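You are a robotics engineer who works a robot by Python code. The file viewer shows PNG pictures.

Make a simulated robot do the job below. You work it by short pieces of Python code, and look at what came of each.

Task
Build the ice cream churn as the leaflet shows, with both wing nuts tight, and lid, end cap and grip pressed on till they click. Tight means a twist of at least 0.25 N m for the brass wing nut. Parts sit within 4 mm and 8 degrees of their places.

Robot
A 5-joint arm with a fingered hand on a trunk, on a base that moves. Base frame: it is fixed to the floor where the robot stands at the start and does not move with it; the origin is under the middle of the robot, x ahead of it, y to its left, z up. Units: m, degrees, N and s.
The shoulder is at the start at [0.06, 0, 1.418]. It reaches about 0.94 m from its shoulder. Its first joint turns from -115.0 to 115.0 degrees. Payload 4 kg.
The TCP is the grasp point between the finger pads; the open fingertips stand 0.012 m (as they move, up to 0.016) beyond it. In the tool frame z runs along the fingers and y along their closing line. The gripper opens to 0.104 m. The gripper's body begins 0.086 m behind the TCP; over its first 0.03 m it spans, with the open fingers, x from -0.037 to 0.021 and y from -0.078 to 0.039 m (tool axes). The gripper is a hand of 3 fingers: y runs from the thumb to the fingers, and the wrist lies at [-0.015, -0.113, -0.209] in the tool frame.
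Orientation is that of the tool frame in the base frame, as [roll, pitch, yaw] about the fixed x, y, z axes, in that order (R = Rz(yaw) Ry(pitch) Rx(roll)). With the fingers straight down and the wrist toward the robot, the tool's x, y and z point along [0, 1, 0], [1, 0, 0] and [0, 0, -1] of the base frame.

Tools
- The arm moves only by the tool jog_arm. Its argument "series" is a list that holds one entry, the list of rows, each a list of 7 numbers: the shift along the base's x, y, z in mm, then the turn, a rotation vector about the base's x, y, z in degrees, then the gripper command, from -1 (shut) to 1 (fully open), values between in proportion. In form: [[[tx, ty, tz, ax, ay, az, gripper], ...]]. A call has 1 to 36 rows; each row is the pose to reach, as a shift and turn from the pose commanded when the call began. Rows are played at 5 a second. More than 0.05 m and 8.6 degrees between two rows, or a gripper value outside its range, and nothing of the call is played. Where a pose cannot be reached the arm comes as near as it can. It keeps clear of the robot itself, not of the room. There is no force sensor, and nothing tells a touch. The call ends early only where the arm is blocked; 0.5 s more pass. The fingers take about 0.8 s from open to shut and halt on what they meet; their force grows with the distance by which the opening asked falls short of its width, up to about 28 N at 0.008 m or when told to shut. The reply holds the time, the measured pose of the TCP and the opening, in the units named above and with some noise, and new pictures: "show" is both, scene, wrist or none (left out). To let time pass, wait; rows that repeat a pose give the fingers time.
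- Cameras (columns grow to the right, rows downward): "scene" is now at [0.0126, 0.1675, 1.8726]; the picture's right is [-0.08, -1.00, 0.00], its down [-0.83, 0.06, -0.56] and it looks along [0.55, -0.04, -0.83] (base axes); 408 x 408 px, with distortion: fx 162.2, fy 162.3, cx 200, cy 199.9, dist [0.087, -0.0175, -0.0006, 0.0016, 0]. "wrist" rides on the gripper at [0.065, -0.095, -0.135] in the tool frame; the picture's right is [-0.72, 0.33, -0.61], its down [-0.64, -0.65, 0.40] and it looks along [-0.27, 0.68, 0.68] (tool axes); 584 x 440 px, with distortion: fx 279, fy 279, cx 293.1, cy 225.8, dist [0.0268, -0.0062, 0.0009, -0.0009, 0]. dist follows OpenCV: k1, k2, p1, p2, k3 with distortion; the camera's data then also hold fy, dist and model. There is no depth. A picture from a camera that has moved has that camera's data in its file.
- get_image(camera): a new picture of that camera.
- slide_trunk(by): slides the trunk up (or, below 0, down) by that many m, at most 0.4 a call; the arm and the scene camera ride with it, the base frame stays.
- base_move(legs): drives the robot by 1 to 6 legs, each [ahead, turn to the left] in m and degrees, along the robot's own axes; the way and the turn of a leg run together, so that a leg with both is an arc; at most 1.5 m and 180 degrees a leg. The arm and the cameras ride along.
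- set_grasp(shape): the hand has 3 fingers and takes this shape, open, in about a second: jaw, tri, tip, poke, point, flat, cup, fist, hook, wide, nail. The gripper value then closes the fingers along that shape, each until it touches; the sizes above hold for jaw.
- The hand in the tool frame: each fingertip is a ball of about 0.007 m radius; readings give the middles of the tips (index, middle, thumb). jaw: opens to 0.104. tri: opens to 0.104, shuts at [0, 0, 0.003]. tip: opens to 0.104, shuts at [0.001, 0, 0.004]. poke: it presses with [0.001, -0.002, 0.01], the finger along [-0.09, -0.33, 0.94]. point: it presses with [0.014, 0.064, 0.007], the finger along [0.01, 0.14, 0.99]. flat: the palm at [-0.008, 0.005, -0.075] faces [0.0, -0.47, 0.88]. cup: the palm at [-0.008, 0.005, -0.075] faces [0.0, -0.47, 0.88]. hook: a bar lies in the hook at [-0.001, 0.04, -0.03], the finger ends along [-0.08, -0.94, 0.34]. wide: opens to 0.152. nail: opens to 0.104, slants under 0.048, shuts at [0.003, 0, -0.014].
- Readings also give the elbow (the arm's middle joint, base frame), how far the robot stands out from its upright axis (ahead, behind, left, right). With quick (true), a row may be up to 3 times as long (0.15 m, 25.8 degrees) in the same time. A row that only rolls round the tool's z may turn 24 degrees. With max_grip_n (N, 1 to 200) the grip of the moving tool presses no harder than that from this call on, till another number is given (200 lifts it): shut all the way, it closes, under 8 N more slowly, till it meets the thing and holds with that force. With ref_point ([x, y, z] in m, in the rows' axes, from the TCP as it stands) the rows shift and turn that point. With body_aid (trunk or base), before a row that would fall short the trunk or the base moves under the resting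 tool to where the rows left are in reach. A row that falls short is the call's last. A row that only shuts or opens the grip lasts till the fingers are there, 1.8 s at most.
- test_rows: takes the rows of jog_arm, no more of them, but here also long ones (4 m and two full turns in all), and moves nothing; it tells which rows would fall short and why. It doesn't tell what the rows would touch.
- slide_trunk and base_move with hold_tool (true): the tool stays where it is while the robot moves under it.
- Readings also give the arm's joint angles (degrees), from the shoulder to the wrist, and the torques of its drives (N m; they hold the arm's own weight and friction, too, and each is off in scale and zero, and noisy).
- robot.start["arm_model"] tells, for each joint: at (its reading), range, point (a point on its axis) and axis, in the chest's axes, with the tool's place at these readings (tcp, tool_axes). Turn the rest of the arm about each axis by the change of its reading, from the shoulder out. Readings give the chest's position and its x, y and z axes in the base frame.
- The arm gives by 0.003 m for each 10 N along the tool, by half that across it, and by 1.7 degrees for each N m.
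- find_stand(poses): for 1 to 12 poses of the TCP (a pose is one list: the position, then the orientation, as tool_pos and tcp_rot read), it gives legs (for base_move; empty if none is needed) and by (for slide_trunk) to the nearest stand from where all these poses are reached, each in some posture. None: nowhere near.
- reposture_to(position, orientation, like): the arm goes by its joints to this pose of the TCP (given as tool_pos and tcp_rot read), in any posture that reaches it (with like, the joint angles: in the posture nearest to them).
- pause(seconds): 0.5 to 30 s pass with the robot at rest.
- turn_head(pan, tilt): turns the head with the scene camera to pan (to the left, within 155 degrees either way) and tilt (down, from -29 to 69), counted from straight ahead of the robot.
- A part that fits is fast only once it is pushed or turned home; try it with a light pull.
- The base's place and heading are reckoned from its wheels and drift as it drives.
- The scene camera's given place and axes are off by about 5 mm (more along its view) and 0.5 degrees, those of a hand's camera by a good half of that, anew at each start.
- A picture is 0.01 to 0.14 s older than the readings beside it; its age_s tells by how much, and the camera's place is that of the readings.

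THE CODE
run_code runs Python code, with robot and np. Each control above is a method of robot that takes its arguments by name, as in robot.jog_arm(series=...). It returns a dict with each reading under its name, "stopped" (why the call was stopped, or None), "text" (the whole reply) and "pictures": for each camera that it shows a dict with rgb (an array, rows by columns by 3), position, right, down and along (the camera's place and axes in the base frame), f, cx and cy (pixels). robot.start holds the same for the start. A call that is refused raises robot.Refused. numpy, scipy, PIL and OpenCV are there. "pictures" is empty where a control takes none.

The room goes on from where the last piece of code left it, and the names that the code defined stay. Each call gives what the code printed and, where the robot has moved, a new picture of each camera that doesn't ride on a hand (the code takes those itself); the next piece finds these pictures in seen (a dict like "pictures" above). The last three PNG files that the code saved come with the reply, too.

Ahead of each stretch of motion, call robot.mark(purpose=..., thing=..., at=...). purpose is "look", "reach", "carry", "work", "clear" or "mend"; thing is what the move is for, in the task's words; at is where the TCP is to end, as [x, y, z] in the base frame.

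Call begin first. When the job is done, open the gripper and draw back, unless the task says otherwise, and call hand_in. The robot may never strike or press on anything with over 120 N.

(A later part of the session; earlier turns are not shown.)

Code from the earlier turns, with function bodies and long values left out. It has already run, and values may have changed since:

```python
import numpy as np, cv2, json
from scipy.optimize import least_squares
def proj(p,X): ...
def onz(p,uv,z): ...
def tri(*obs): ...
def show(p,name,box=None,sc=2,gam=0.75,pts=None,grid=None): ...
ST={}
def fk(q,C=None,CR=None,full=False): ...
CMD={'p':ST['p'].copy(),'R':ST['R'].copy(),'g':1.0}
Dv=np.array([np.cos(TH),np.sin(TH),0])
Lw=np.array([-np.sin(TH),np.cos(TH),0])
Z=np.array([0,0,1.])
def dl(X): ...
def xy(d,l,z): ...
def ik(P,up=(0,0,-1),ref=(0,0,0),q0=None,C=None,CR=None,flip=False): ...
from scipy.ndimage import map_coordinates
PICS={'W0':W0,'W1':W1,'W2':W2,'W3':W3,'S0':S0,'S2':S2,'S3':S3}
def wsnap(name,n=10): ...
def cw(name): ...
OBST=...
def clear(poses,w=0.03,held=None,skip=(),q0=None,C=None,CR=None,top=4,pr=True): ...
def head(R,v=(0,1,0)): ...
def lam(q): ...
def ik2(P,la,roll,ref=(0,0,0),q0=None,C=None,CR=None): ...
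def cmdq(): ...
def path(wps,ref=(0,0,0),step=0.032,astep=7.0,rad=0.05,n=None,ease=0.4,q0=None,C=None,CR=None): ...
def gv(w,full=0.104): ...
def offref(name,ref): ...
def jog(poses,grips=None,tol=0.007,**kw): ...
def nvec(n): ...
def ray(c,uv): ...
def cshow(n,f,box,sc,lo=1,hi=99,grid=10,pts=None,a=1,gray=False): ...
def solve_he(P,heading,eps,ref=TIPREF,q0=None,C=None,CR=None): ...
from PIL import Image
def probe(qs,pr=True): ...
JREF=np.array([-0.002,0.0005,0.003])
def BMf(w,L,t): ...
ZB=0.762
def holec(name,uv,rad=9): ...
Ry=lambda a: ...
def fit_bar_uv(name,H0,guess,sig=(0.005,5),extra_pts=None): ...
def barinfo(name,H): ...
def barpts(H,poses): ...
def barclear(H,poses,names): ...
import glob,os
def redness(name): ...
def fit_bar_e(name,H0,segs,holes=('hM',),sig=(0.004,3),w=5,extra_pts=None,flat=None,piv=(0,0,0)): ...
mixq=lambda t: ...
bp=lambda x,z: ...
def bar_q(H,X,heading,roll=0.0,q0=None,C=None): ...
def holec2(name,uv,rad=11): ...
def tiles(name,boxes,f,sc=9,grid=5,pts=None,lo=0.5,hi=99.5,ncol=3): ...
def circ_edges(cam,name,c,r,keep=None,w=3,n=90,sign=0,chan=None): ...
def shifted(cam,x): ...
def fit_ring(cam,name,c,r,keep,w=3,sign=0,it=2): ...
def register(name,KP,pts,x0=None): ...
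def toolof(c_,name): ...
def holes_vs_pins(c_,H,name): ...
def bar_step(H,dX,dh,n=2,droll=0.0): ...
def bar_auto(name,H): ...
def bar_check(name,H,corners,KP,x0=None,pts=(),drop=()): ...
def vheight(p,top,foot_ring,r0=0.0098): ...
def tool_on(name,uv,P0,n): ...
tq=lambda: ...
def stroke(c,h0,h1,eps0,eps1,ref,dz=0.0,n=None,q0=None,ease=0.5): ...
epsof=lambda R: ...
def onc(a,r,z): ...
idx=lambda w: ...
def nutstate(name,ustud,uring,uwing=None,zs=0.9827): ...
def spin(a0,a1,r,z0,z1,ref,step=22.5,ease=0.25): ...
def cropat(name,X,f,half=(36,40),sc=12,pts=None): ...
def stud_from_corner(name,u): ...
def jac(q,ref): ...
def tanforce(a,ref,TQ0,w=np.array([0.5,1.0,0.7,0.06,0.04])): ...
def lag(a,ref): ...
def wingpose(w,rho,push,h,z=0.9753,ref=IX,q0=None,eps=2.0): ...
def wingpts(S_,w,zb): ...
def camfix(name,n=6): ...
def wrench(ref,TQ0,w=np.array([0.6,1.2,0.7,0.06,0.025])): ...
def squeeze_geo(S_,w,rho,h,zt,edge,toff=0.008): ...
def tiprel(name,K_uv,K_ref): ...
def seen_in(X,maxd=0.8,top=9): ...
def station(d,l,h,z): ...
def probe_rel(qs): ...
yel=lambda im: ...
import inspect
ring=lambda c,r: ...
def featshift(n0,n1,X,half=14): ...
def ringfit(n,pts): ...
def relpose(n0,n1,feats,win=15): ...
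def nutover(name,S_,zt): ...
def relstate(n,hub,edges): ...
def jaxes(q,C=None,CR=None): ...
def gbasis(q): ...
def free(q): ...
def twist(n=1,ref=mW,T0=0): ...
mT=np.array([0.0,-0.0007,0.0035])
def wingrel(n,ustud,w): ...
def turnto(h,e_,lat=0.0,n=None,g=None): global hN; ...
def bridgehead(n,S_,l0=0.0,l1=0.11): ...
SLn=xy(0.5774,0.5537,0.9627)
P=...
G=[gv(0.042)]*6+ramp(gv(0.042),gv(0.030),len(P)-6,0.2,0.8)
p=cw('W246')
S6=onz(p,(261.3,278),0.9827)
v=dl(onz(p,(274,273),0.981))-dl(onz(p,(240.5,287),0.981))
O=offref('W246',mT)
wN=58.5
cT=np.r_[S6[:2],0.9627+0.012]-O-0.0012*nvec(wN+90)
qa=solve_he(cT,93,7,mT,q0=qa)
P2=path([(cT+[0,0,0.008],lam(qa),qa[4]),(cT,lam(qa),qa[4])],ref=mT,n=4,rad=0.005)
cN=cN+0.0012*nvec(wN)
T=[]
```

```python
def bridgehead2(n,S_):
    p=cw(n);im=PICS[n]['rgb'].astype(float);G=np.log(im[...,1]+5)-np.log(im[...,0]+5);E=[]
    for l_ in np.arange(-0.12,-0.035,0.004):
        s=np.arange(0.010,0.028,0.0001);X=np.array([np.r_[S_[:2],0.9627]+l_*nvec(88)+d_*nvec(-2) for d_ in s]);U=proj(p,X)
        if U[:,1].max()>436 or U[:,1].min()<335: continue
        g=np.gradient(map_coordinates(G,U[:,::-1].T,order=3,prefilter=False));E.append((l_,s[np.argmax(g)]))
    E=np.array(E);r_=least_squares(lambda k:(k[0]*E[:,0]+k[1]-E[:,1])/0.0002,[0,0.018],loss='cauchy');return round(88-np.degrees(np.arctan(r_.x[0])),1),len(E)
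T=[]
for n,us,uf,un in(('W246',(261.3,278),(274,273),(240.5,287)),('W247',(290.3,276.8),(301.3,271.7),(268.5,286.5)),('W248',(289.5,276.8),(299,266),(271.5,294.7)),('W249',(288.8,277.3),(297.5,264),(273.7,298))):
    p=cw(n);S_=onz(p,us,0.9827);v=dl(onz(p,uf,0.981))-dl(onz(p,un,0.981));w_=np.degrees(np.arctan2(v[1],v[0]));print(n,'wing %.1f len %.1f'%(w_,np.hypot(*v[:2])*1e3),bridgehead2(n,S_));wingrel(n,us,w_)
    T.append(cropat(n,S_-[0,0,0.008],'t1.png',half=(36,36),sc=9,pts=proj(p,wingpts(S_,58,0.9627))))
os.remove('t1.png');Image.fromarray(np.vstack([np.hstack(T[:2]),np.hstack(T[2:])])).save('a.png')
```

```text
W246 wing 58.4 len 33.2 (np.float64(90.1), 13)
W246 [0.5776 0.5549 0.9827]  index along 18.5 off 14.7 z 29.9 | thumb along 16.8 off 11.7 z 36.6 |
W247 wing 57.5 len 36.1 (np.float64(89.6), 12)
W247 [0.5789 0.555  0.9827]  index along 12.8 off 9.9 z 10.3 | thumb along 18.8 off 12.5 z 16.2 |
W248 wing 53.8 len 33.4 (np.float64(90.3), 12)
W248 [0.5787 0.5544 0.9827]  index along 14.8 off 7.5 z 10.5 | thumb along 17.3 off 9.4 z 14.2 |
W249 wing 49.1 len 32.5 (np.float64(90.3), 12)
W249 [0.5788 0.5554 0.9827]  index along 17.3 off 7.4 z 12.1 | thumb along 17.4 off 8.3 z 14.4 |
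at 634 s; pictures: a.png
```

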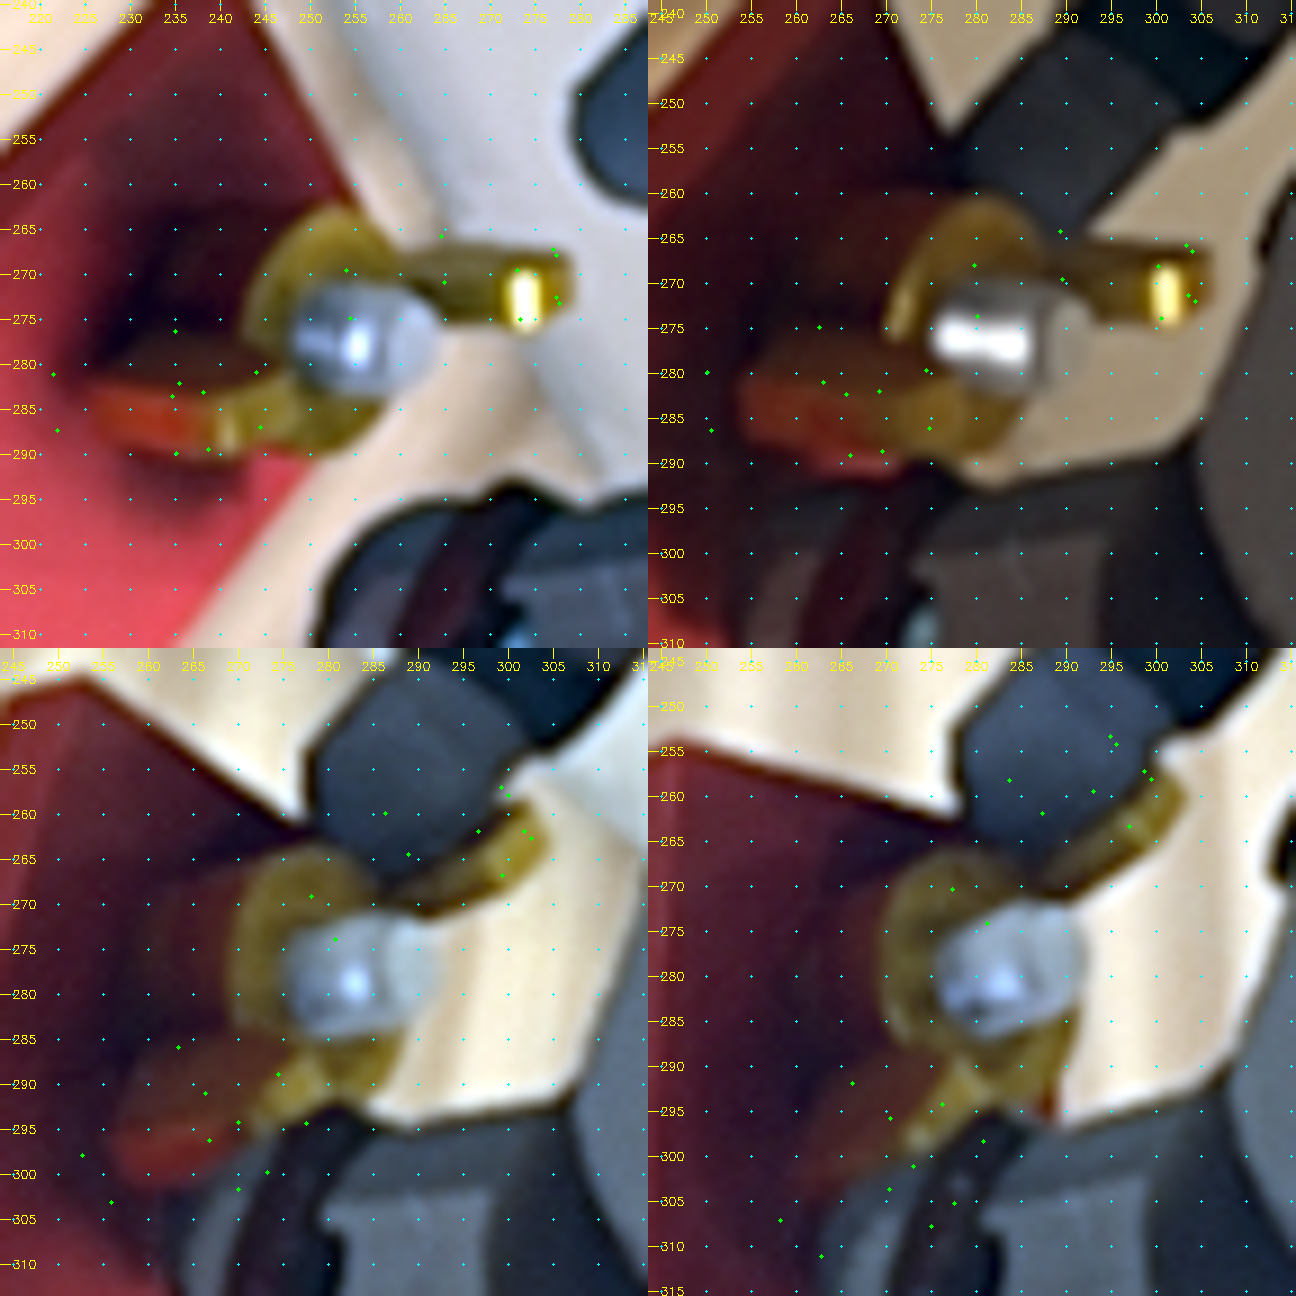

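```python
wN=42;turnto(44,0,0.002,n=4);twist(3,mT)
W=wsnap('W250',8)
T=[]
for n in('W249','W250'): cshow(n,'t1.png',(235,235,320,325),10,lo=0.3,hi=97,grid=5);T.append(np.array(Image.open('t1.png')))
os.remove('t1.png');Image.fromarray(np.hstack(T)).save('a.png')
```

```text
t 634.8 dl [0.5756 0.5568 0.979 ] err [-2.4  2.8 -0. ] [ 0.1 -0.2  0.7] w 0.023 q [-68.1  68.3 106.7 -32.6  11.2] tq [  2.64 -16.98  -1.67  -0.42   0.11] zc 1.4436
   tips [0.0012, 0.0184, 0.0037] [-0.0092, -0.0194, 0.002]
   dtq [ 2.16 -0.02  0.8   0.16  0.17] F [ 1.7 -3.6  2. ] twist 0.379 +- 0.032
W250 vs cmd: read [-2.3  2.7 -0. ] [-0.01 -0.24  0.68] cam [-2.4  2.4  0.9] [-0.11 -0.2   0.7 ] fk [-2.7  2.3 -0.6] [-0.15 -0.16  0.66]
at 636 s; pictures: scene, a.png
```

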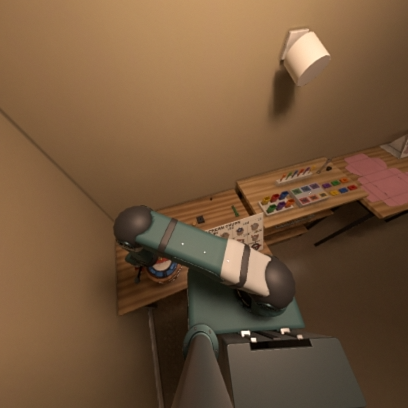

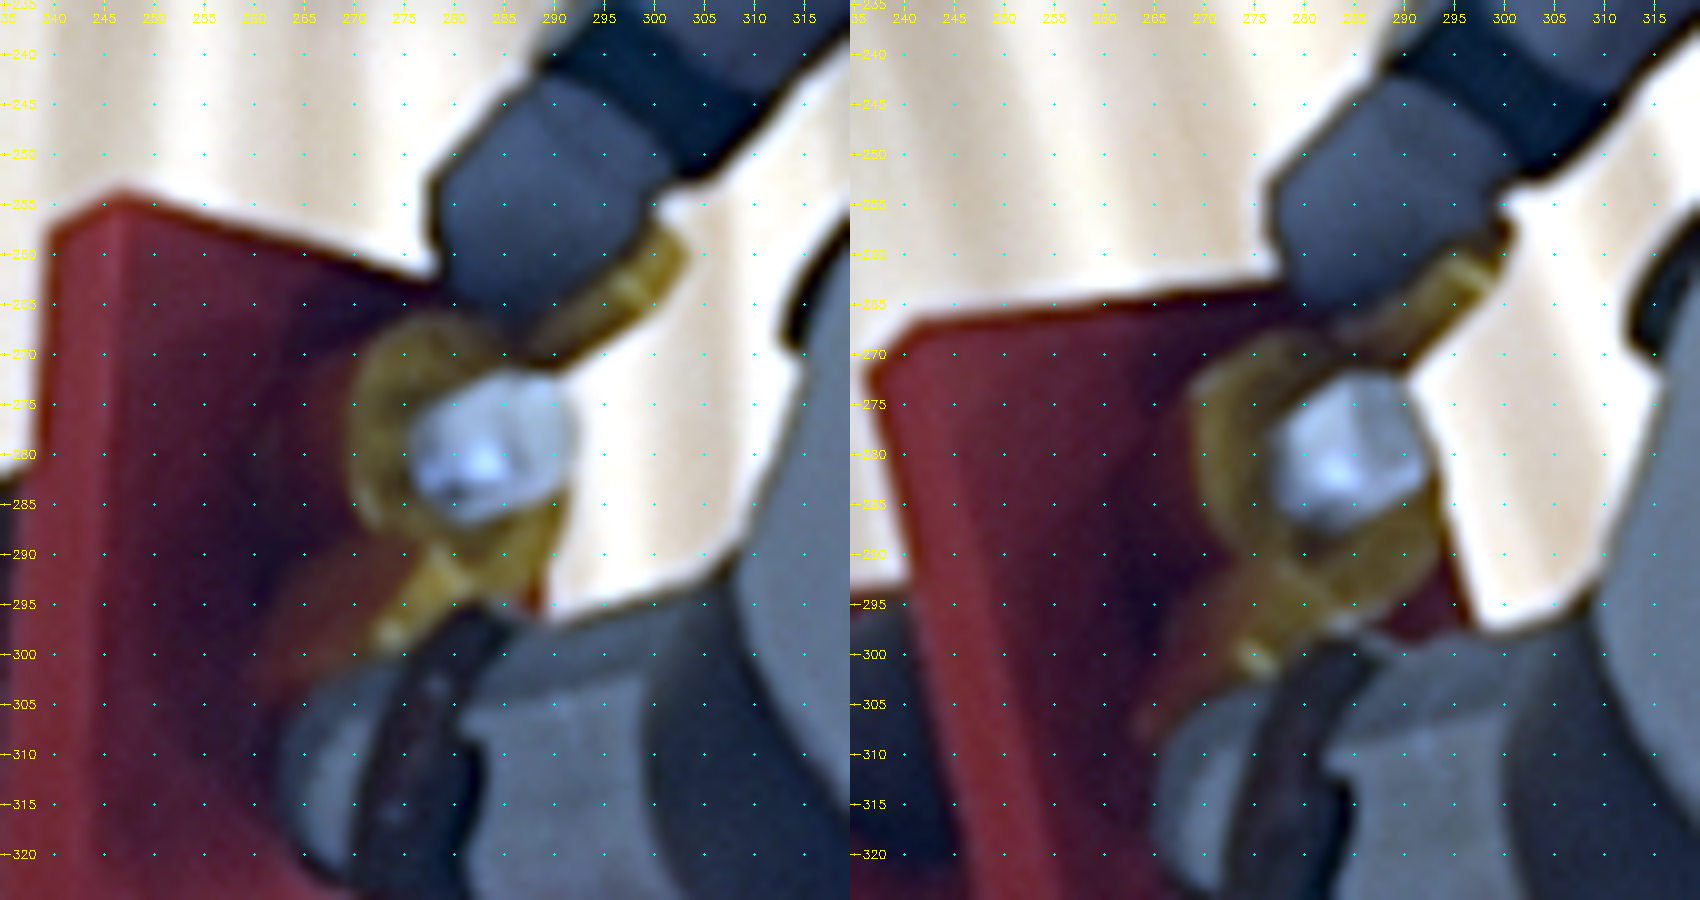

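```python
def wh(n,uf,un):
    p=cw(n);v=dl(onz(p,uf,0.981))-dl(onz(p,un,0.981));w_=np.degrees(np.arctan2(v[1],v[0]));print(n,'wing %.1f len %.1f'%(w_,np.hypot(*v[:2])*1e3));return w_
w_=wh('W250',(296.3,262.3),(275.3,300.5));wingrel('W250',(288,276.7),w_)
wN=34;turnto(33,0,0.0038,n=3);twist(4,mT)
W=wsnap('W251',8)
T=[]
for n in('W250','W251'): cshow(n,'t1.png',(235,235,320,325),10,lo=0.3,hi=97,grid=5);T.append(np.array(Image.open('t1.png')))
os.remove('t1.png');Image.fromarray(np.hstack(T)).save('a.png')
```

```text
W250 wing 39.3 len 32.7
W250 [0.5784 0.5548 0.9827]  index along 17.2 off 6.2 z 13.7 | thumb along 19.5 off 7.8 z 14.1 |
t 636.8 dl [0.5746 0.5566 0.9801] err [-3.2  1.7  1.2] [-0.1 -0.1  0.7] w 0.023 q [-67.6  69.2 107.9 -36.7  24.4] tq [ -0.45 -15.52  -1.39  -0.44   0.28] zc 1.4436
   tips [0.0022, 0.0186, 0.0037] [-0.0121, -0.0203, 0.0019]
   dtq [-0.44  1.13  0.97  0.25  0.31] F [-2.1 -0.3  0. ] twist 0.392 +- 0.031
W251 vs cmd: read [-3.1  1.5  1.2] [-0.28 -0.2   0.87] cam [-3.4  3.2  2.1] [-0.16 -0.3   0.87] fk [-3.1  2.2 -0. ] [-0.22 -0.08  0.73]
at 638 s; pictures: scene, a.png
```

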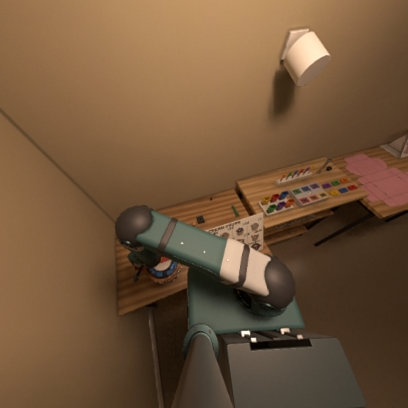

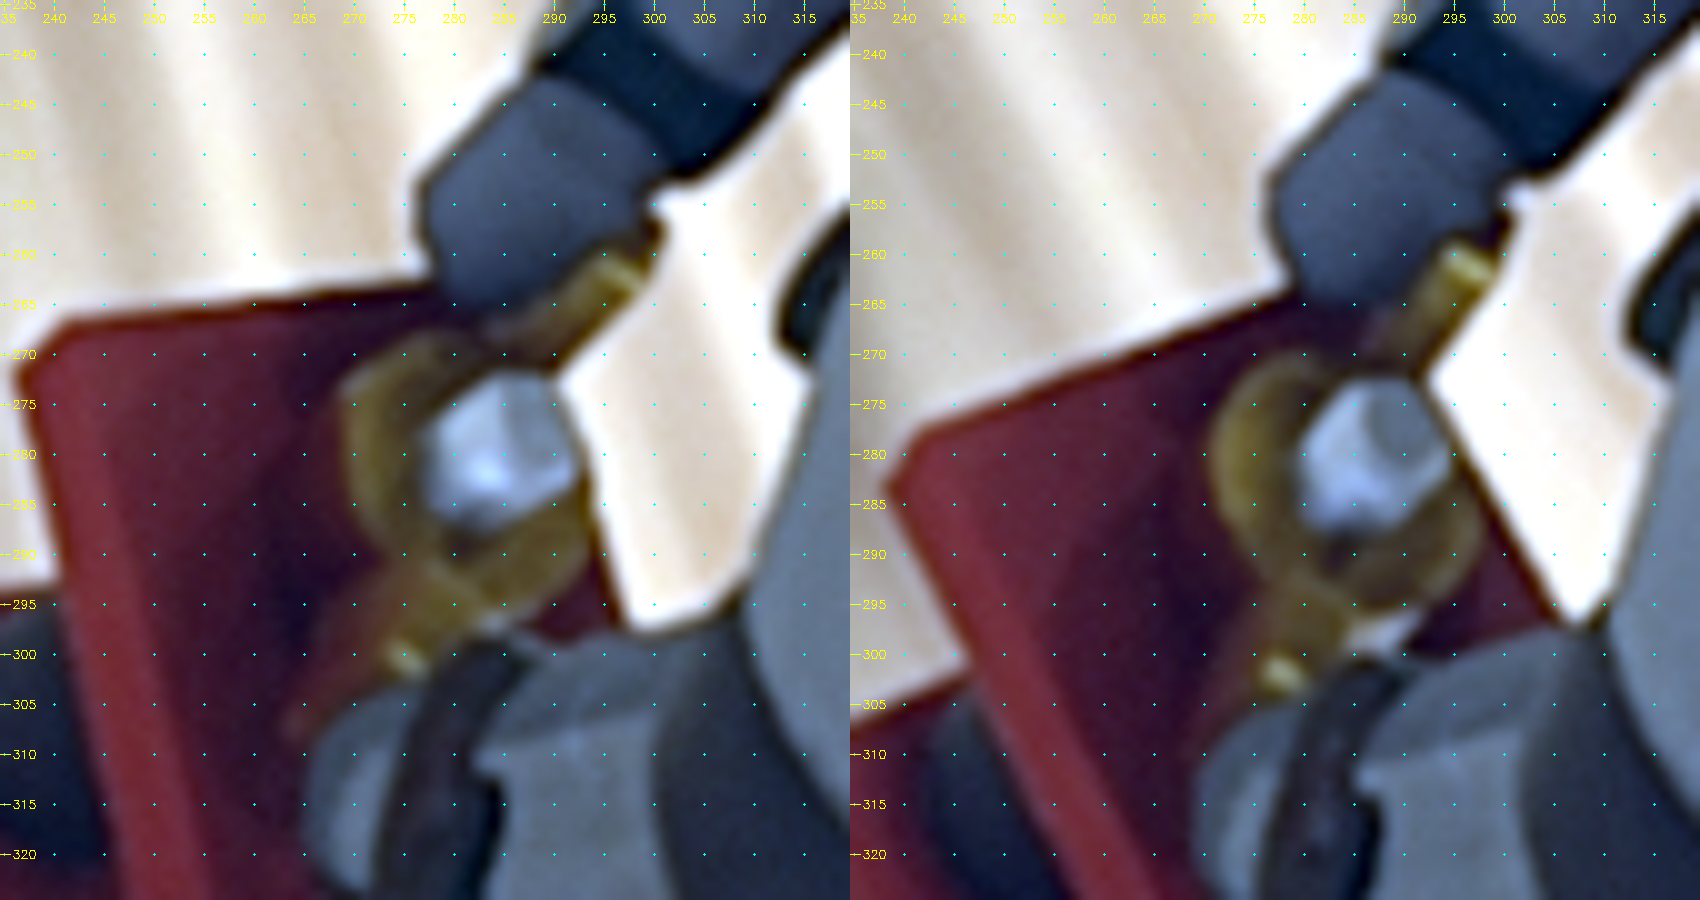

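```python
w_=wh('W251',(296.3,261),(278,302))
robot.mark(purpose='clear',thing='brass wing nut',at=[float(v) for v in CMD['p']+[0,0,0.06]])
q=cmdq();P=[];c0=CMD['p']+CMD['R']@mT
for t,dz in((0.25,0),(0.5,0),(0.75,0),(0.95,0),(1,0.006),(1,0.02),(1,0.036),(1,0.046)):
    q=solve_he(c0+(cN-c0)*t+[0,0,dz],33+(58-33)*t,0,mT,q0=q);P.append(fk(q))
jog(P,[gv(0.024),gv(0.026),gv(0.032),gv(0.04)]+[gv(0.042)]*4,tol=0.012);print(ST['fingertips'])
W=wsnap('W252',12)
show(PICS['W252'],'w.png',sc=2,gam=0.7)
```

```text
W251 wing 32.6 len 33.4
t 640.4 dl [0.5788 0.5525 1.0253] err [-0.9 -1.   0.3] [-0. -0.  0.] w 0.0409 q [-68.6  60.3 111.2 -28.6  -4.9] tq [  0.42 -15.9   -3.27  -0.54  -0.05] zc 1.4436
[[-0.0006, 0.0274, 0.0042], [-0.0081, -0.0037, -0.0469], [0.0012, -0.0296, 0.003]]
W252 vs cmd: read [-0.9 -1.   0.3] [-0.02 -0.02  0.  ] cam [ 0.2 -0.4  0.5] [0.03 0.02 0.05] fk [-0.3 -0.9 -0.7] [-0.    0.02 -0.08]
at 640 s; pictures: scene, w.png
```

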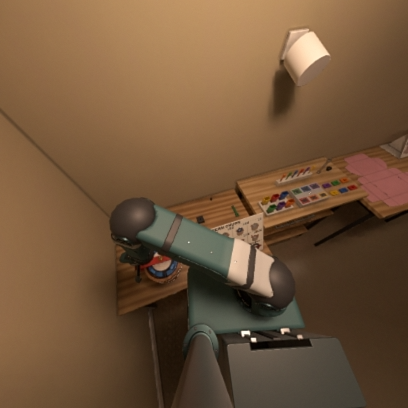

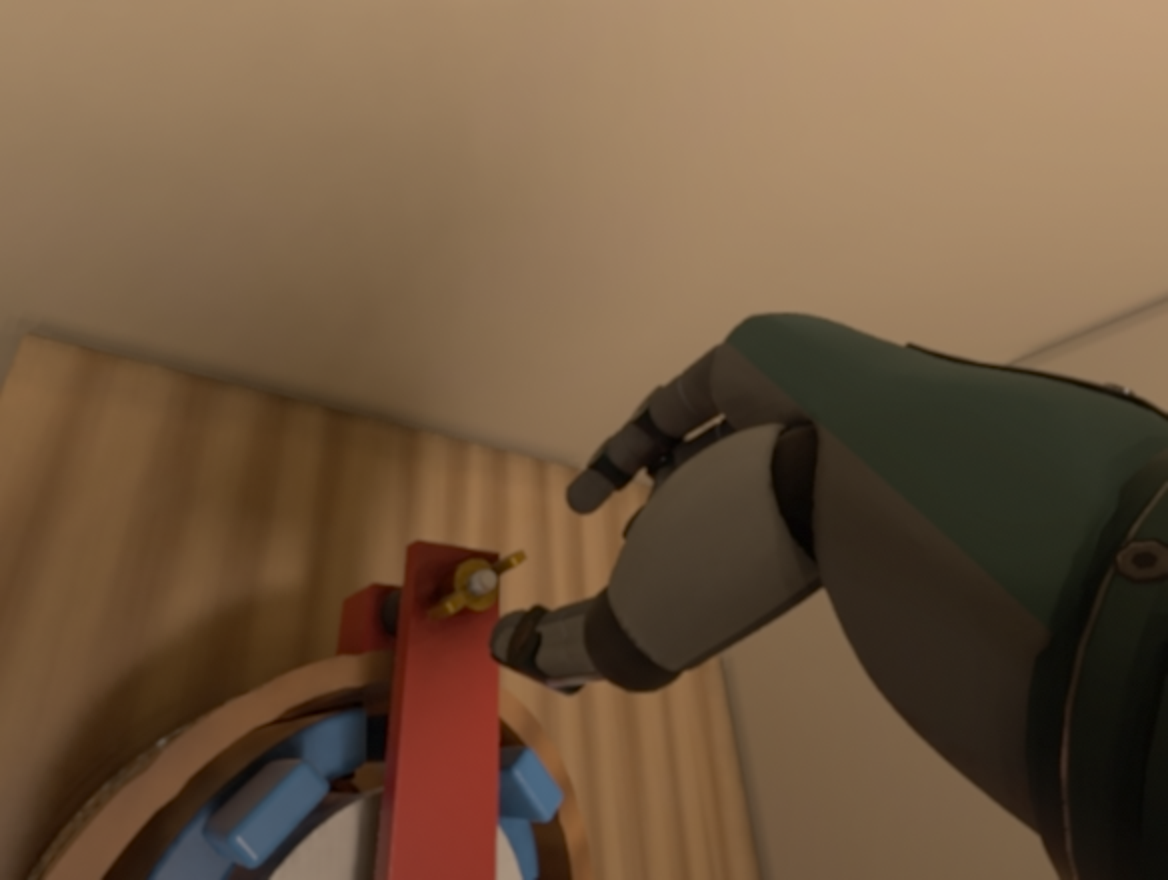

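```python
cshow('W252','t1.png',(200,260,280,320),10,lo=0.3,hi=99,grid=5);a=np.array(Image.open('t1.png'))
cshow('W238','t1.png',(45,190,125,250),10,lo=0.3,hi=99,grid=5);b=np.array(Image.open('t1.png'));os.remove('t1.png')
Image.fromarray(np.hstack([a,b])).save('a.png')
print(seen_in(xy(0.768,-0.167,0.774),1.0,12))
cshow('W5','b.png',(160,145,340,385),5,lo=0.3,hi=99.7,grid=10)
```

```text
[(np.float64(1.16), 'W5', [295.0, 367.0]), (np.float64(1.44), 'W4', [252.0, 370.0]), (np.float64(1.59), 'W6', [231.0, 374.0]), (np.float64(1.89), 'W3', [208.0, 350.0]), (np.float64(2.07), 'W1', [202.0, 308.0]), (np.float64(2.4), 'W7', [269.0, 351.0]), (np.float64(2.56), 'W2', [169.0, 360.0])]
at 640 s; pictures: a.png, b.png
```

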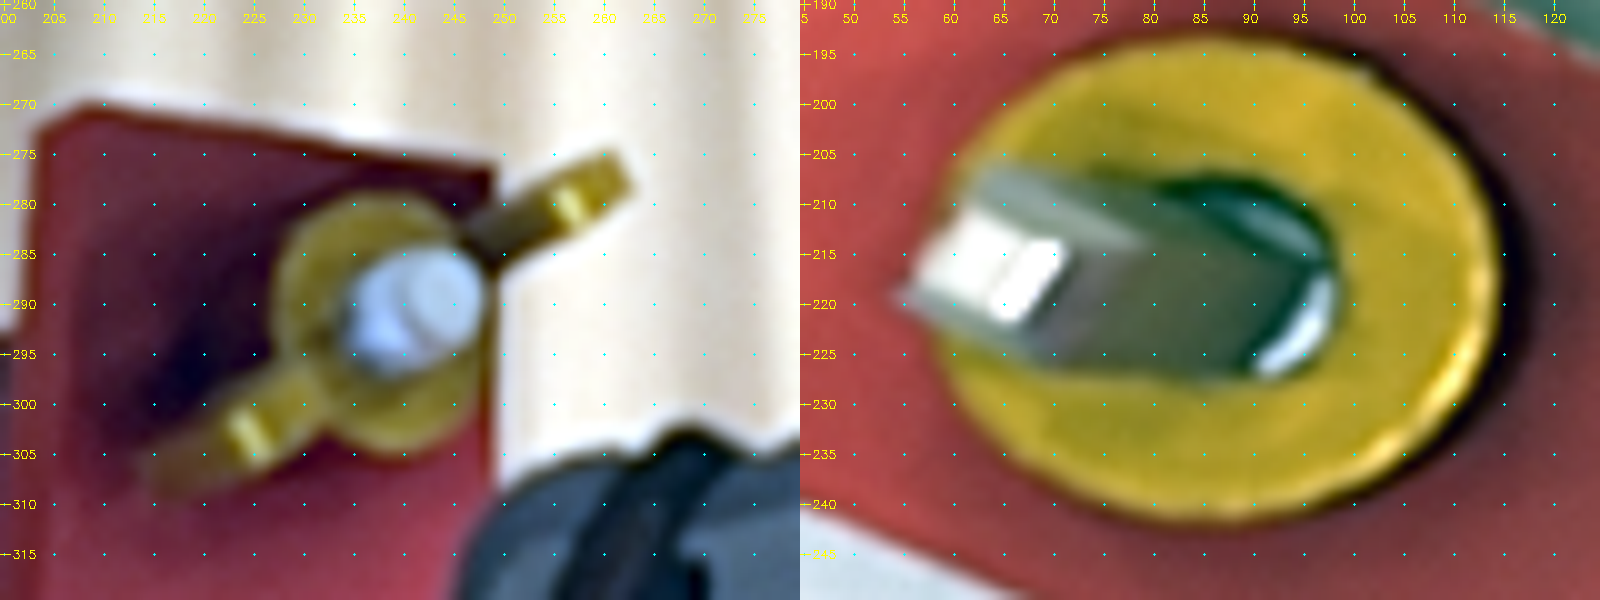

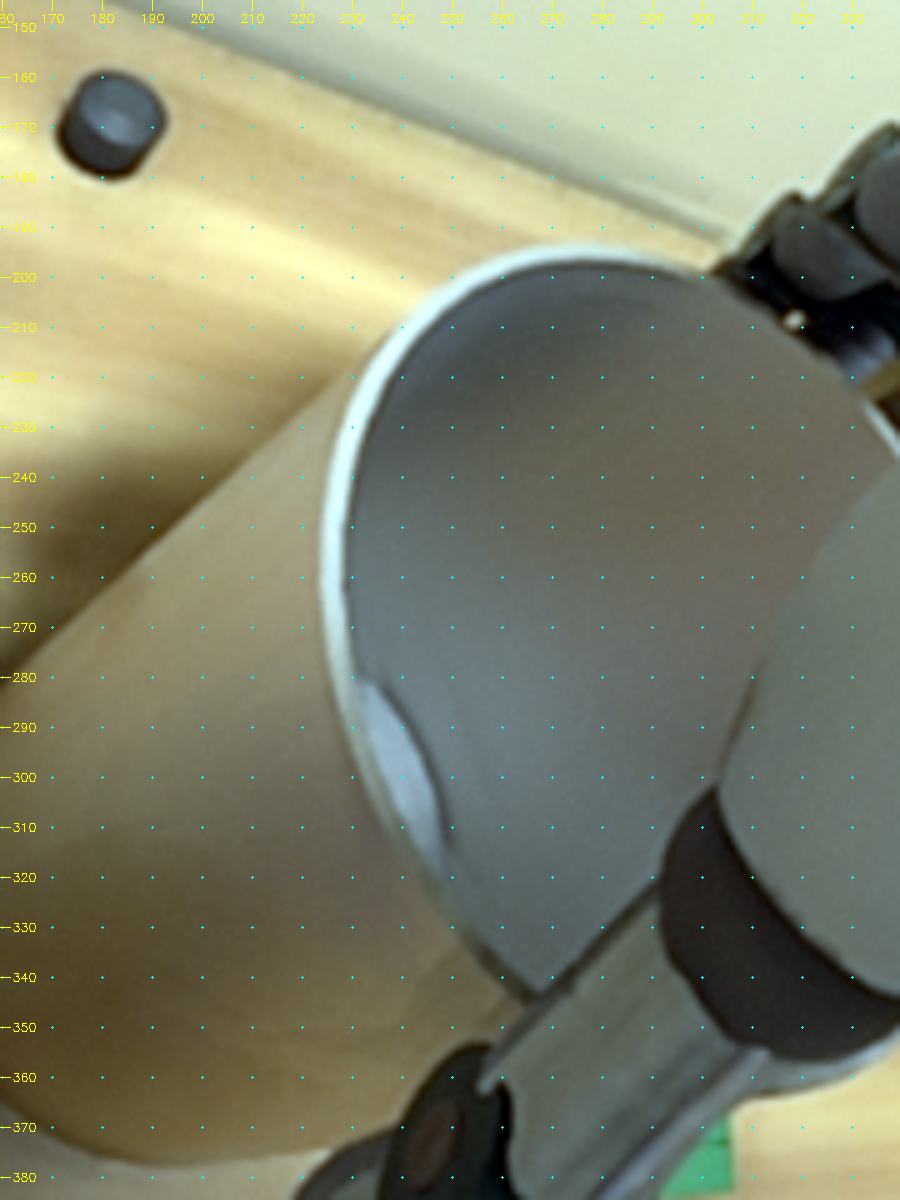

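```python
wh('W252',(256.7,280.5),(224.5,303.3))
X=xy(0.80,-0.167,0.775);o=[]
for n,p_ in PICS.items():
    try: p=cw(n)
    except Exception: continue
    v=X-p['position']
    if v@p['along']<0.05 or (v@p['along'])/np.linalg.norm(v)<0.55: continue
    u=proj(p,X);h,w=p['rgb'].shape[:2]
    if 0<u[0]<w and 0<u[1]<h:
        G=p_['rgb'][max(0,int(u[1])-40):int(u[1])+40,max(0,int(u[0])-40):int(u[0])+40];g=((G[...,1]>G[...,0]*1.15)&(G[...,1]>G[...,2]*1.5)).sum();o.append((int(g),n,u.round().tolist(),round(float(np.linalg.norm(v)),2)))
print(sorted(o)[::-1][:14])
names=[t[1] for t in sorted(o)[::-1][:6]]
T=[]
for n in names:
    u=proj(cw(n),X);hh=int(np.clip(0.075/np.linalg.norm(X-cw(n)['position'])*cw(n)['f'],25,70));box=(int(u[0])-hh,int(u[1])-hh,int(u[0])+hh,int(u[1])+hh)
    cshow(n,'t1.png',box,300/hh,lo=0.3,hi=99.7,grid=10);a=np.array(Image.open('t1.png'))[:599,:599];cv2.putText(a,n,(520,580),0,0.6,(255,255,0),1);T.append(a)
os.remove('t1.png');Image.fromarray(np.vstack([np.hstack(T[:3]),np.hstack(T[3:])])).save('a.png')
```

```text
W252 wing 33.5 len 33.0
[(626, 'W53', [354.0, 349.0], 0.48), (516, 'W61', [401.0, 315.0], 0.53), (382, 'W59', [297.0, 434.0], 0.52), (371, 'W3', [209.0, 329.0], 0.53), (347, 'W52', [344.0, 334.0], 0.5), (339, 'W2', [171.0, 344.0], 0.72), (160, 'W60', [417.0, 303.0], 0.5), (96, 'W119', [504.0, 294.0], 0.67), (53, 'W233', [537.0, 277.0], 0.69), (44, 'W120', [504.0, 294.0], 0.67), (42, 'W80', [553.0, 368.0], 0.78), (41, 'W232', [538.0, 276.0], 0.69), (40, 'W226', [567.0, 320.0], 0.68), (39, 'S0', [258.0, 196.0], 1.41)]
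at 640 s; pictures: a.png
```

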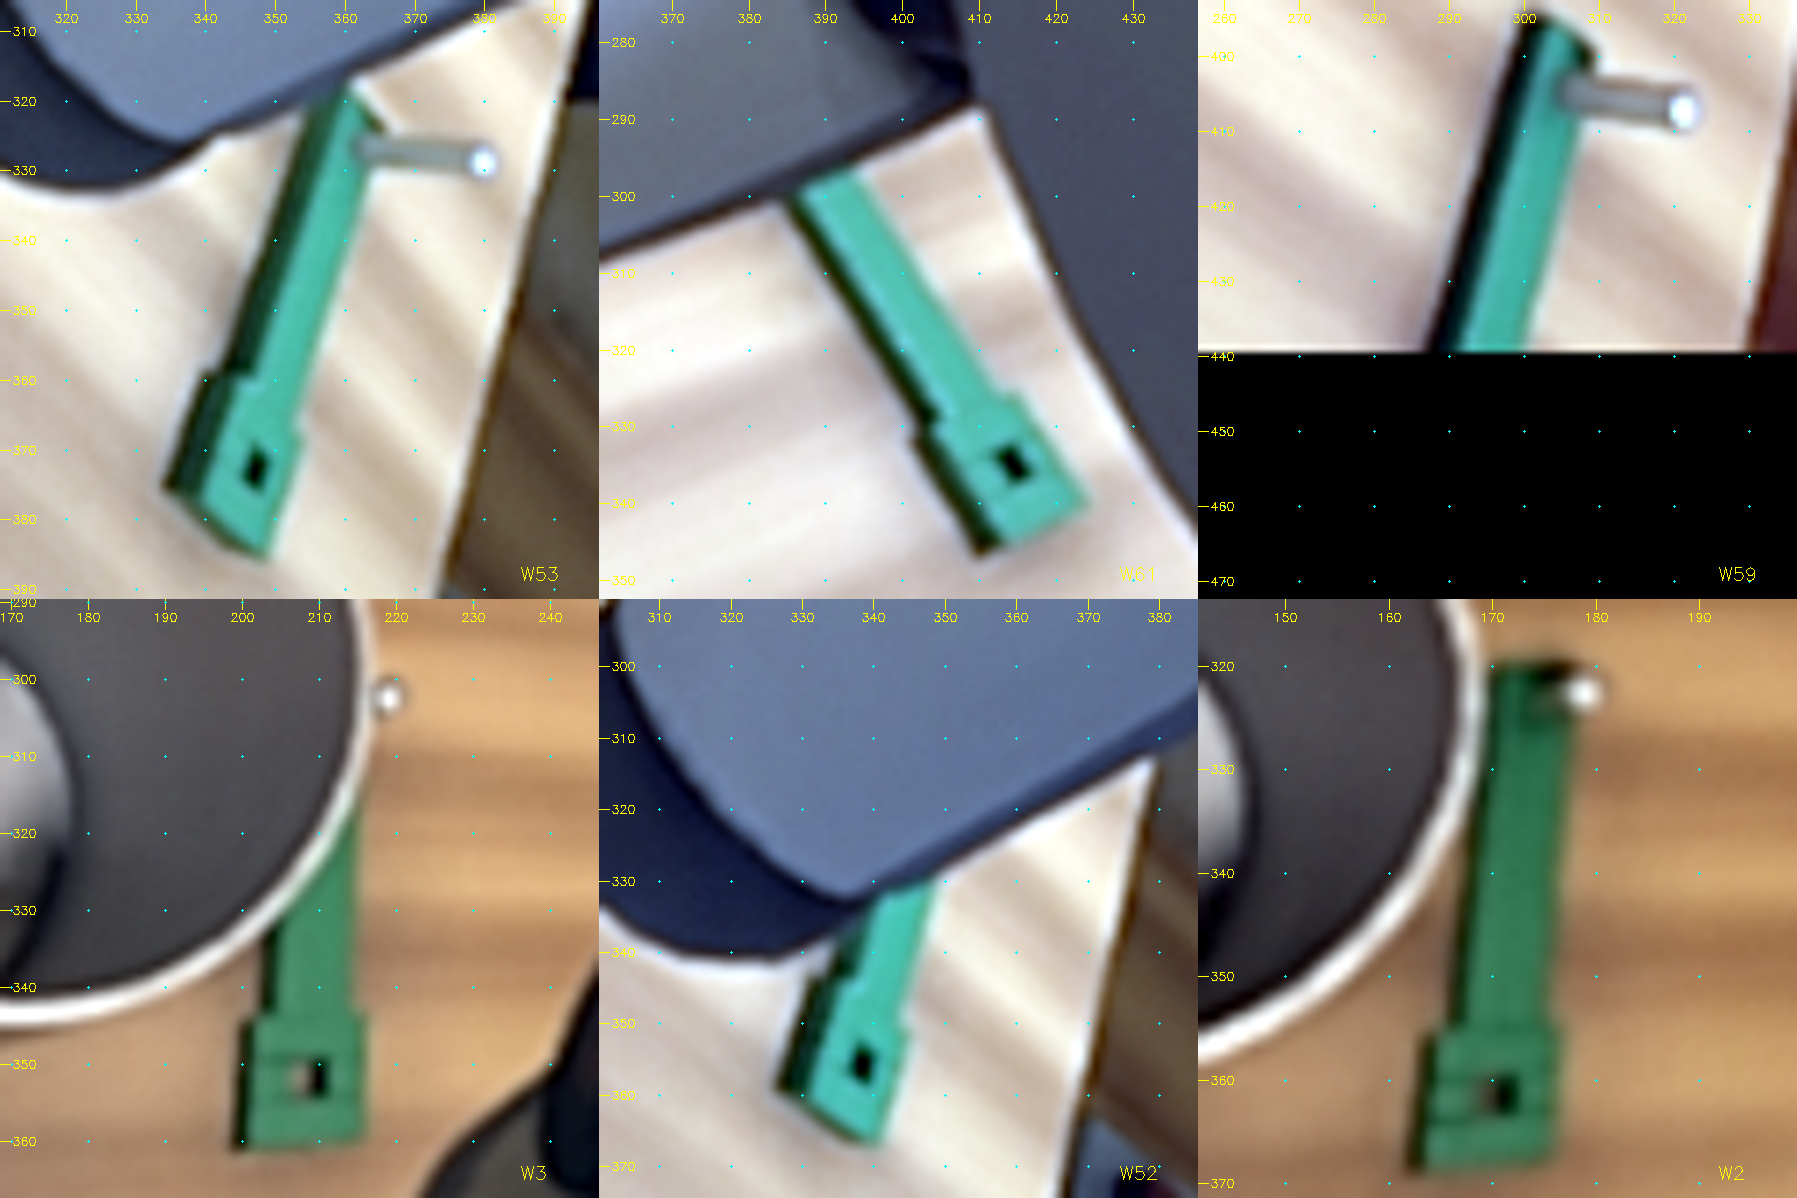

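```python
H_,r_=tri((cw('W53'),(347.2,372.7)),(cw('W61'),(414.7,335)),(cw('W3'),(208.7,352)),(cw('W52'),(338.3,355.5)),(cw('W2'),(170.3,361.7)));print('hole',dl(H_),r_.round(4))
Pn,r_=tri((cw('W53'),(380,329)),(cw('W59'),(321.3,407.3)),(cw('W3'),(219,302.5)),(cw('W2'),(179,322.7)));print('pin top',dl(Pn),r_.round(4))
zt=H_[2]
for n,us in(('W3',[(201.7,343.7),(216,343.3),(216.3,360.3),(200.7,361.3),(204,343.5),(214.3,343)]),('W2',[(164.7,355.3),(176.5,354.7),(176,368),(163.3,369),(170.5,319.7),(177.7,319.7),(167.3,354),(175.3,354)]),('W53',[(343.5,360),(354,368),(348.3,385.7),(338.7,377.5),(360.3,318),(365.5,323.7),(362.3,327)])):
    print(n,[((dl(onz(cw(n),u,zt))-dl(H_))[:2]*1e3).round(1).tolist() for u in us])
for n,a_,b_ in(('W53',(338.7,377.5),(333.7,375.7)),('W61',(412.7,345.5),(409.7,347))):
    A=onz(cw(n),a_,zt);o,v=ray(cw(n),b_);al=v*[1,1,0];al/=np.linalg.norm(al);print('thick',A[2]-(o+v*((A-o)@al)/(v@al))[2])
T=[]
for n,b in(('W201',(250,372,325,440)),('W206',(285,372,375,440)),('W212',(230,402,300,440))): cshow(n,'t1.png',b,8,lo=0.3,hi=99.7,grid=5);T.append(np.array(Image.open('t1.png')))
os.remove('t1.png');T=[np.pad(t,((0,544-t.shape[0]),(0,0),(0,0))) for t in T];Image.fromarray(np.hstack(T)).save('a.png')
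```

```text
hole [ 0.7648 -0.1685  0.7747] [0.0004 0.0009 0.0002 0.0004 0.0003]
pin top [ 0.8381 -0.1693  0.8068] [0.0003 0.0002 0.0002 0.0002]
W3 [[13.2, 12.7], [12.7, -12.0], [-13.2, -13.4], [-12.7, 12.9], [13.3, 8.9], [13.3, -9.0]]
W2 [[13.2, 12.3], [12.7, -11.8], [-12.9, -13.2], [-12.5, 12.3], [85.1, 7.9], [85.2, -7.8], [15.3, 7.4], [14.3, -9.1]]
W53 [[10.3, 16.7], [13.1, -11.0], [-12.9, -10.2], [-13.8, 14.8], [83.6, 10.1], [83.9, -6.5], [74.6, -1.3]]
thick 0.009115958866908747
thick 0.008175108345755744
at 640 s; pictures: a.png
```

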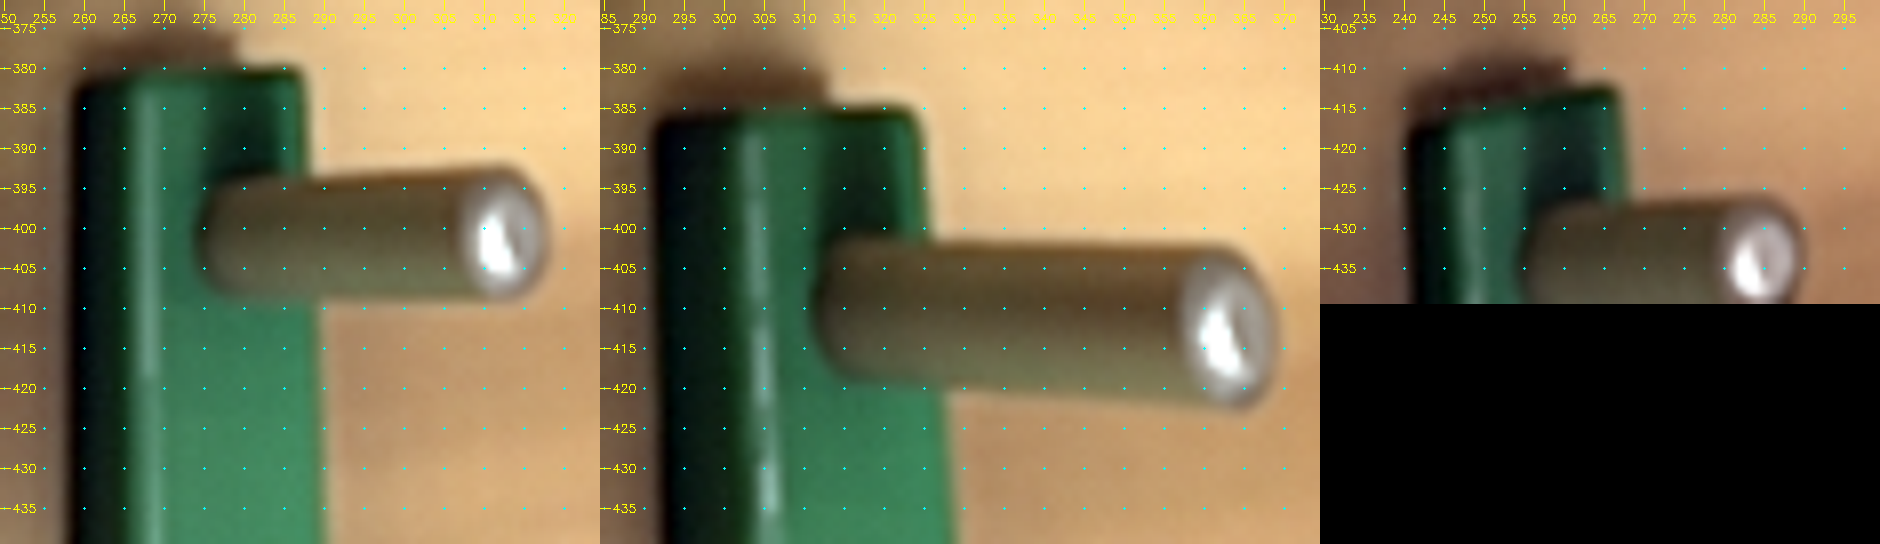

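```python
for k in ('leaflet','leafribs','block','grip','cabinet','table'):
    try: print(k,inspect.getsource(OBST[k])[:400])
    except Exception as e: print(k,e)
SHD=ST['C']+ST['CR']@[0.06,0,0];print(dl(SHD))
azof=lambda X:np.degrees(np.arctan2(*(dl(X-SHD)[1::-1])))
SH=xy(0.5726,0.4338,0.994)
for off in(41,-21):
  for X in(xy(0.86,-0.17,0.77),xy(0.90,-0.15,0.77),xy(0.93,-0.12,0.77),xy(0.90,-0.05,0.77),xy(0.92,0.05,0.77),xy(0.92,0.2,0.77),xy(0.85,0.30,0.77),xy(0.85,0.40,0.77)):
    o=[]
    for z in(1.25,1.30,1.35,1.40):
        Cn=ST['C'].copy();Cn[2]=z;q=solve_he(X,azof(X)+off,0,mT,q0=[-14.5-azof(X),90,55,-15,-off],C=Cn)
        if solve_he.e>0.1 or q[2]<21: o.append('--');continue
        o.append('%d'%(clear([fk(q,Cn)],0.036,q0=q,C=Cn,skip=('table','crankB'),pr=False)*1e3))
    print(off,dl(X)[:2],'az %.0f'%azof(X),'c0 %.0f'%(177.7-azof(SH)+azof(X)),o)
```

```text
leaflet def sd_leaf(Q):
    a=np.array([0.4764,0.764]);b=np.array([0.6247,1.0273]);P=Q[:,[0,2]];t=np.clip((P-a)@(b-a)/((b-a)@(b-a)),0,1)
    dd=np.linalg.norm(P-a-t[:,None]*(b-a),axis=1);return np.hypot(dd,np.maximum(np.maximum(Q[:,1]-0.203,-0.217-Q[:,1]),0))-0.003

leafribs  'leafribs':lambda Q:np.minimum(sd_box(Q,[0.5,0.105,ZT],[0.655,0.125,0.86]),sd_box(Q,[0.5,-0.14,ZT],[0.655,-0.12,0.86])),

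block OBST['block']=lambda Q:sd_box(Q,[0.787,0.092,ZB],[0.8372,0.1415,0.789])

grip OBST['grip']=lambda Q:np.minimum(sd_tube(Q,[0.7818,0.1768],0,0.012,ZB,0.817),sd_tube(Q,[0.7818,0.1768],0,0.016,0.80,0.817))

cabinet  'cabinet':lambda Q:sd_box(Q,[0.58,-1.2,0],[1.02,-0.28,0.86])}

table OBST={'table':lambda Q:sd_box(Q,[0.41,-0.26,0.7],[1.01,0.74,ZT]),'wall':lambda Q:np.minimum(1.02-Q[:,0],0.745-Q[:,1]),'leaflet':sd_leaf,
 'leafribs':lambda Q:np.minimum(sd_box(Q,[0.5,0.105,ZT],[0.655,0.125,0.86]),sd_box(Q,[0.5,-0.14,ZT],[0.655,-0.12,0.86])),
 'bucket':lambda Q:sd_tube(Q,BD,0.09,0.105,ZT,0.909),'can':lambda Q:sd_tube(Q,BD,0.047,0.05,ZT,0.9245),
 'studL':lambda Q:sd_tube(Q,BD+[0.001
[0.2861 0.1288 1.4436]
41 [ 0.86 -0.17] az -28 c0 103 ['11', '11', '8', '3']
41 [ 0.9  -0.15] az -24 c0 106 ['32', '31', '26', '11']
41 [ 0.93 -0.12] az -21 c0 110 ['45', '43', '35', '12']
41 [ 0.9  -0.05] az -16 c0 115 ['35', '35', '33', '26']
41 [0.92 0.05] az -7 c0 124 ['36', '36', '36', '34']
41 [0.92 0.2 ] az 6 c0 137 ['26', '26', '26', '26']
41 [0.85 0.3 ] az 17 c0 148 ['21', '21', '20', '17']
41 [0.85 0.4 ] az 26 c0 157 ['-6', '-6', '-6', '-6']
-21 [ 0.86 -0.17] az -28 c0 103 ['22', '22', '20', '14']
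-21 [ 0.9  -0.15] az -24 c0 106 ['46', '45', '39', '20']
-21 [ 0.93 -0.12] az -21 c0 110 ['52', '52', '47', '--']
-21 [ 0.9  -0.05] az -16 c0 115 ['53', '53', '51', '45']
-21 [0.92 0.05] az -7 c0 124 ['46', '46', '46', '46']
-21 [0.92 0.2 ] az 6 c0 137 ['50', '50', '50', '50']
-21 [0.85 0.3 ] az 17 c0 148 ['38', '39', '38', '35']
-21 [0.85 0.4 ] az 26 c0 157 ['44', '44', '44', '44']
at 640 s; pictures: none, as the robot has not moved
```

```python
A,r_=tri((cw('W201'),(313.3,400.5)),(cw('W206'),(364.3,412.3)),(cw('W212'),(285.3,433.7)));print('pin top',dl(A),r_)
for n,u,e1_,e2_ in(('W201',(278.3,401),(287.6,385),(290.3,438)),('W206',(315.5,410.3),(324.3,390),(329,438))):
    p=cw(n);v=dl(onz(p,e1_,0.772))-dl(onz(p,e2_,0.772));print(n,dl(onz(p,u,0.772)),'edge heading',np.degrees(np.arctan2(v[1],v[0])))
print('bench right edge',[dl(onz(cw('W201'),u,ZB)).round(3) for u in((350,335),(362,438))])
print(JREF)
PIN=xy(0.8412,-0.1668,0.772);JP=np.array([-0.0025,0.0012,0.0038])
Cn=ST['C'].copy();Cn[2]=1.30
qp,e=ik2(PIN+[0,0,0.019],37,10,JP,q0=[14,80,70,-10,10],C=Cn);Rp=fk(qp,Cn)[1];upT=Rp.T@Z;print(qp,e,upT,head(Rp));clear([fk(qp,Cn)],0.03,q0=qp,C=Cn,skip=('crankB','table'))
cF=177.7;PF=np.r_[SH[:2],0.9807]+0.074*nvec(cF)
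for dz in(0.019,0.05):
    qf,e=ik(PF+[0,0,dz],upT,JP,q0=[-70,60,100,55,-165],C=Cn);Rf=fk(qf,Cn)[1];print(qf,e,lam(qf),head(Rf));clear([fk(qf,Cn)],0.03,q0=qf,C=Cn,skip=('table',))
c0=head(Rp,Rf.T@nvec(cF));print('c0',c0)
print(probe([[-70,55,105,20,-80],qf]))
for X in(xy(0.7625,-0.187,0.7705),xy(0.80,-0.10,0.7705)):
    q=solve_he(X,-60,30,idx(0.04),q0=[15,80,70,20,30],C=Cn);print(q,solve_he.e,lam(q));clear([fk(q,Cn)],0.04,q0=q,C=Cn,skip=('crankB',))
```

```text
pin top [ 0.8428 -0.1659  0.8102] [0.0006 0.0002 0.0007]
W201 [ 0.8422 -0.1696  0.772 ] edge heading 0.5888579392632706
W206 [ 0.8421 -0.1706  0.772 ] edge heading 0.9474460201198726
bench right edge [array([ 0.887, -0.258,  0.762]), array([ 0.813, -0.253,  0.762])]
[-0.002   0.0005  0.003 ]
[ 15.1174  81.1389  76.296  -14.4349  10.    ] 1.756294223338048e-15 [ 0.1042 -0.0072 -0.9945] -37.683571780837276
clear: [('leaflet', 37, 0, 'arm'), ('cabinet', 69, 0, [-0.012, 0.028, -0.08]), ('leafribs', 102, 0, [-0.015, -0.092, -0.181]), ('wall', 137, 0, [0.003, 0.04, -0.035])]
[ -72.8593   48.3568  101.1072   67.5255 -170.034 ] 7.87596029132779e-08 -36.98948797995911 -129.67893106736886
clear: [('shaft', 51, 0, [0.0, -0.027, -0.01]), ('bridge', 55, 0, [0.0, -0.027, -0.01]), ('collar', 56, 0, [0.0, -0.027, -0.01]), ('lid', 63, 0, [0.0, -0.027, -0.01])]
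[ -72.8591   44.2586  102.1801   70.5508 -170.034 ] 8.215417461074161e-08 -36.98948800538483 -129.67916434307327
clear: [('shaft', 67, 0, [0.0, -0.027, -0.01]), ('collar', 80, 0, [0.0, -0.027, -0.01]), ('bridge', 82, 0, [0.0, -0.027, -0.01]), ('spacerL', 90, 0, [0.0, -0.027, -0.01])]
c0 -90.30441596248293
OK
[20.9741 80.79   70.5103 20.9595 26.6379] 1.742375398464743e-13 7.74031278186456
clear: [('table', 7, 0, [0.001, 0.032, -0.01]), ('cabinet', 24, 0, [-0.006, 0.014, -0.1]), ('leaflet', 40, 0, 'arm'), ('leafribs', 75, 0, [0.0, -0.041, -0.035])]
[11.5672 79.2005 75.1576 17.0698 37.1334] 2.5448326709107076e-13 8.572064662222317
clear: [('table', 7, 0, [0.001, 0.032, -0.01]), ('leaflet', 68, 0, 'arm'), ('leafribs', 104, 0, [-0.008, -0.052, -0.112]), ('cabinet', 109, 0, [-0.006, 0.014, -0.1])]
at 640 s; pictures: scene
```

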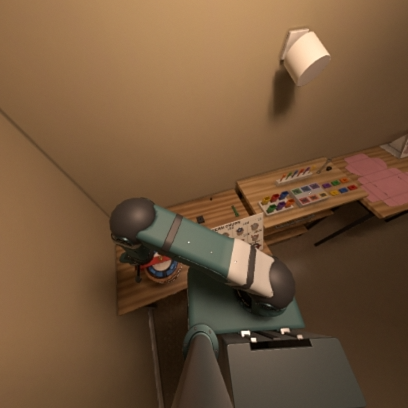

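```python
Cn=ST['C'].copy();Cn[2]=1.30;dzt=round(float(ST['C'][2]-1.30),3);I4=idx(0.04)
X0=xy(0.763,-0.192,0.7705)
qs=solve_he(X0+[0,0,0.036],-70,30,I4,q0=[21,80,70,20,35],C=Cn);print(qs,lam(qs))
c=CMD['p']+CMD['R']@I4
P=path([(xy(0.70,0.50,1.06),None,None),(xy(0.80,0.20,1.04),22,18),(X0+[0,0,0.036+dzt]+0.01*Dv+0.05*Lw+[0,0,0.015],lam(qs),qs[4]),(X0+[0,0,0.036+dzt],lam(qs),qs[4])],ref=I4,rad=0.12,step=0.038,ease=0.6)
print(len(P));clear(P,0.04,top=5)
qe=path.q
for k in(0.3,0.6,1.0):
    Ck=ST['C']-[0,0,dzt*k];clear([fk(qe,Ck)],0.04,q0=qe,C=Ck)
```

```text
[21.4523 74.7939 76.6554 19.9679 37.2636] 8.582803773380363
25
clear: [('nutL', 51, 0, [0.001, 0.032, -0.01]), ('studL', 56, 0, [0.0, -0.032, -0.01]), ('bridge', 69, 0, [0.0, -0.032, -0.01]), ('spacerL', 77, 0, [0.001, 0.032, -0.01]), ('shaft', 80, 2, [0.0, -0.032, -0.01])]
clear: [('leaflet', 81, 0, [-0.015, -0.07, -0.153]), ('cabinet', 83, 0, [0.003, 0.043, -0.035]), ('leafribs', 120, 0, [0.0, -0.032, -0.01]), ('crankB', 128, 0, [0.001, 0.032, -0.01])]
clear: [('cabinet', 54, 0, [0.003, 0.043, -0.035]), ('leaflet', 65, 0, [-0.015, -0.07, -0.153]), ('crankB', 91, 0, [0.001, 0.032, -0.01]), ('leafribs', 95, 0, [0.0, -0.032, -0.01])]
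clear: [('cabinet', 31, 0, [-0.012, 0.028, -0.08]), ('crankB', 33, 0, [0.001, 0.032, -0.01]), ('table', 43, 0, [0.001, 0.032, -0.01]), ('leaflet', 50, 0, [-0.015, -0.113, -0.209])]
at 640 s; pictures: none, as the robot has not moved
```

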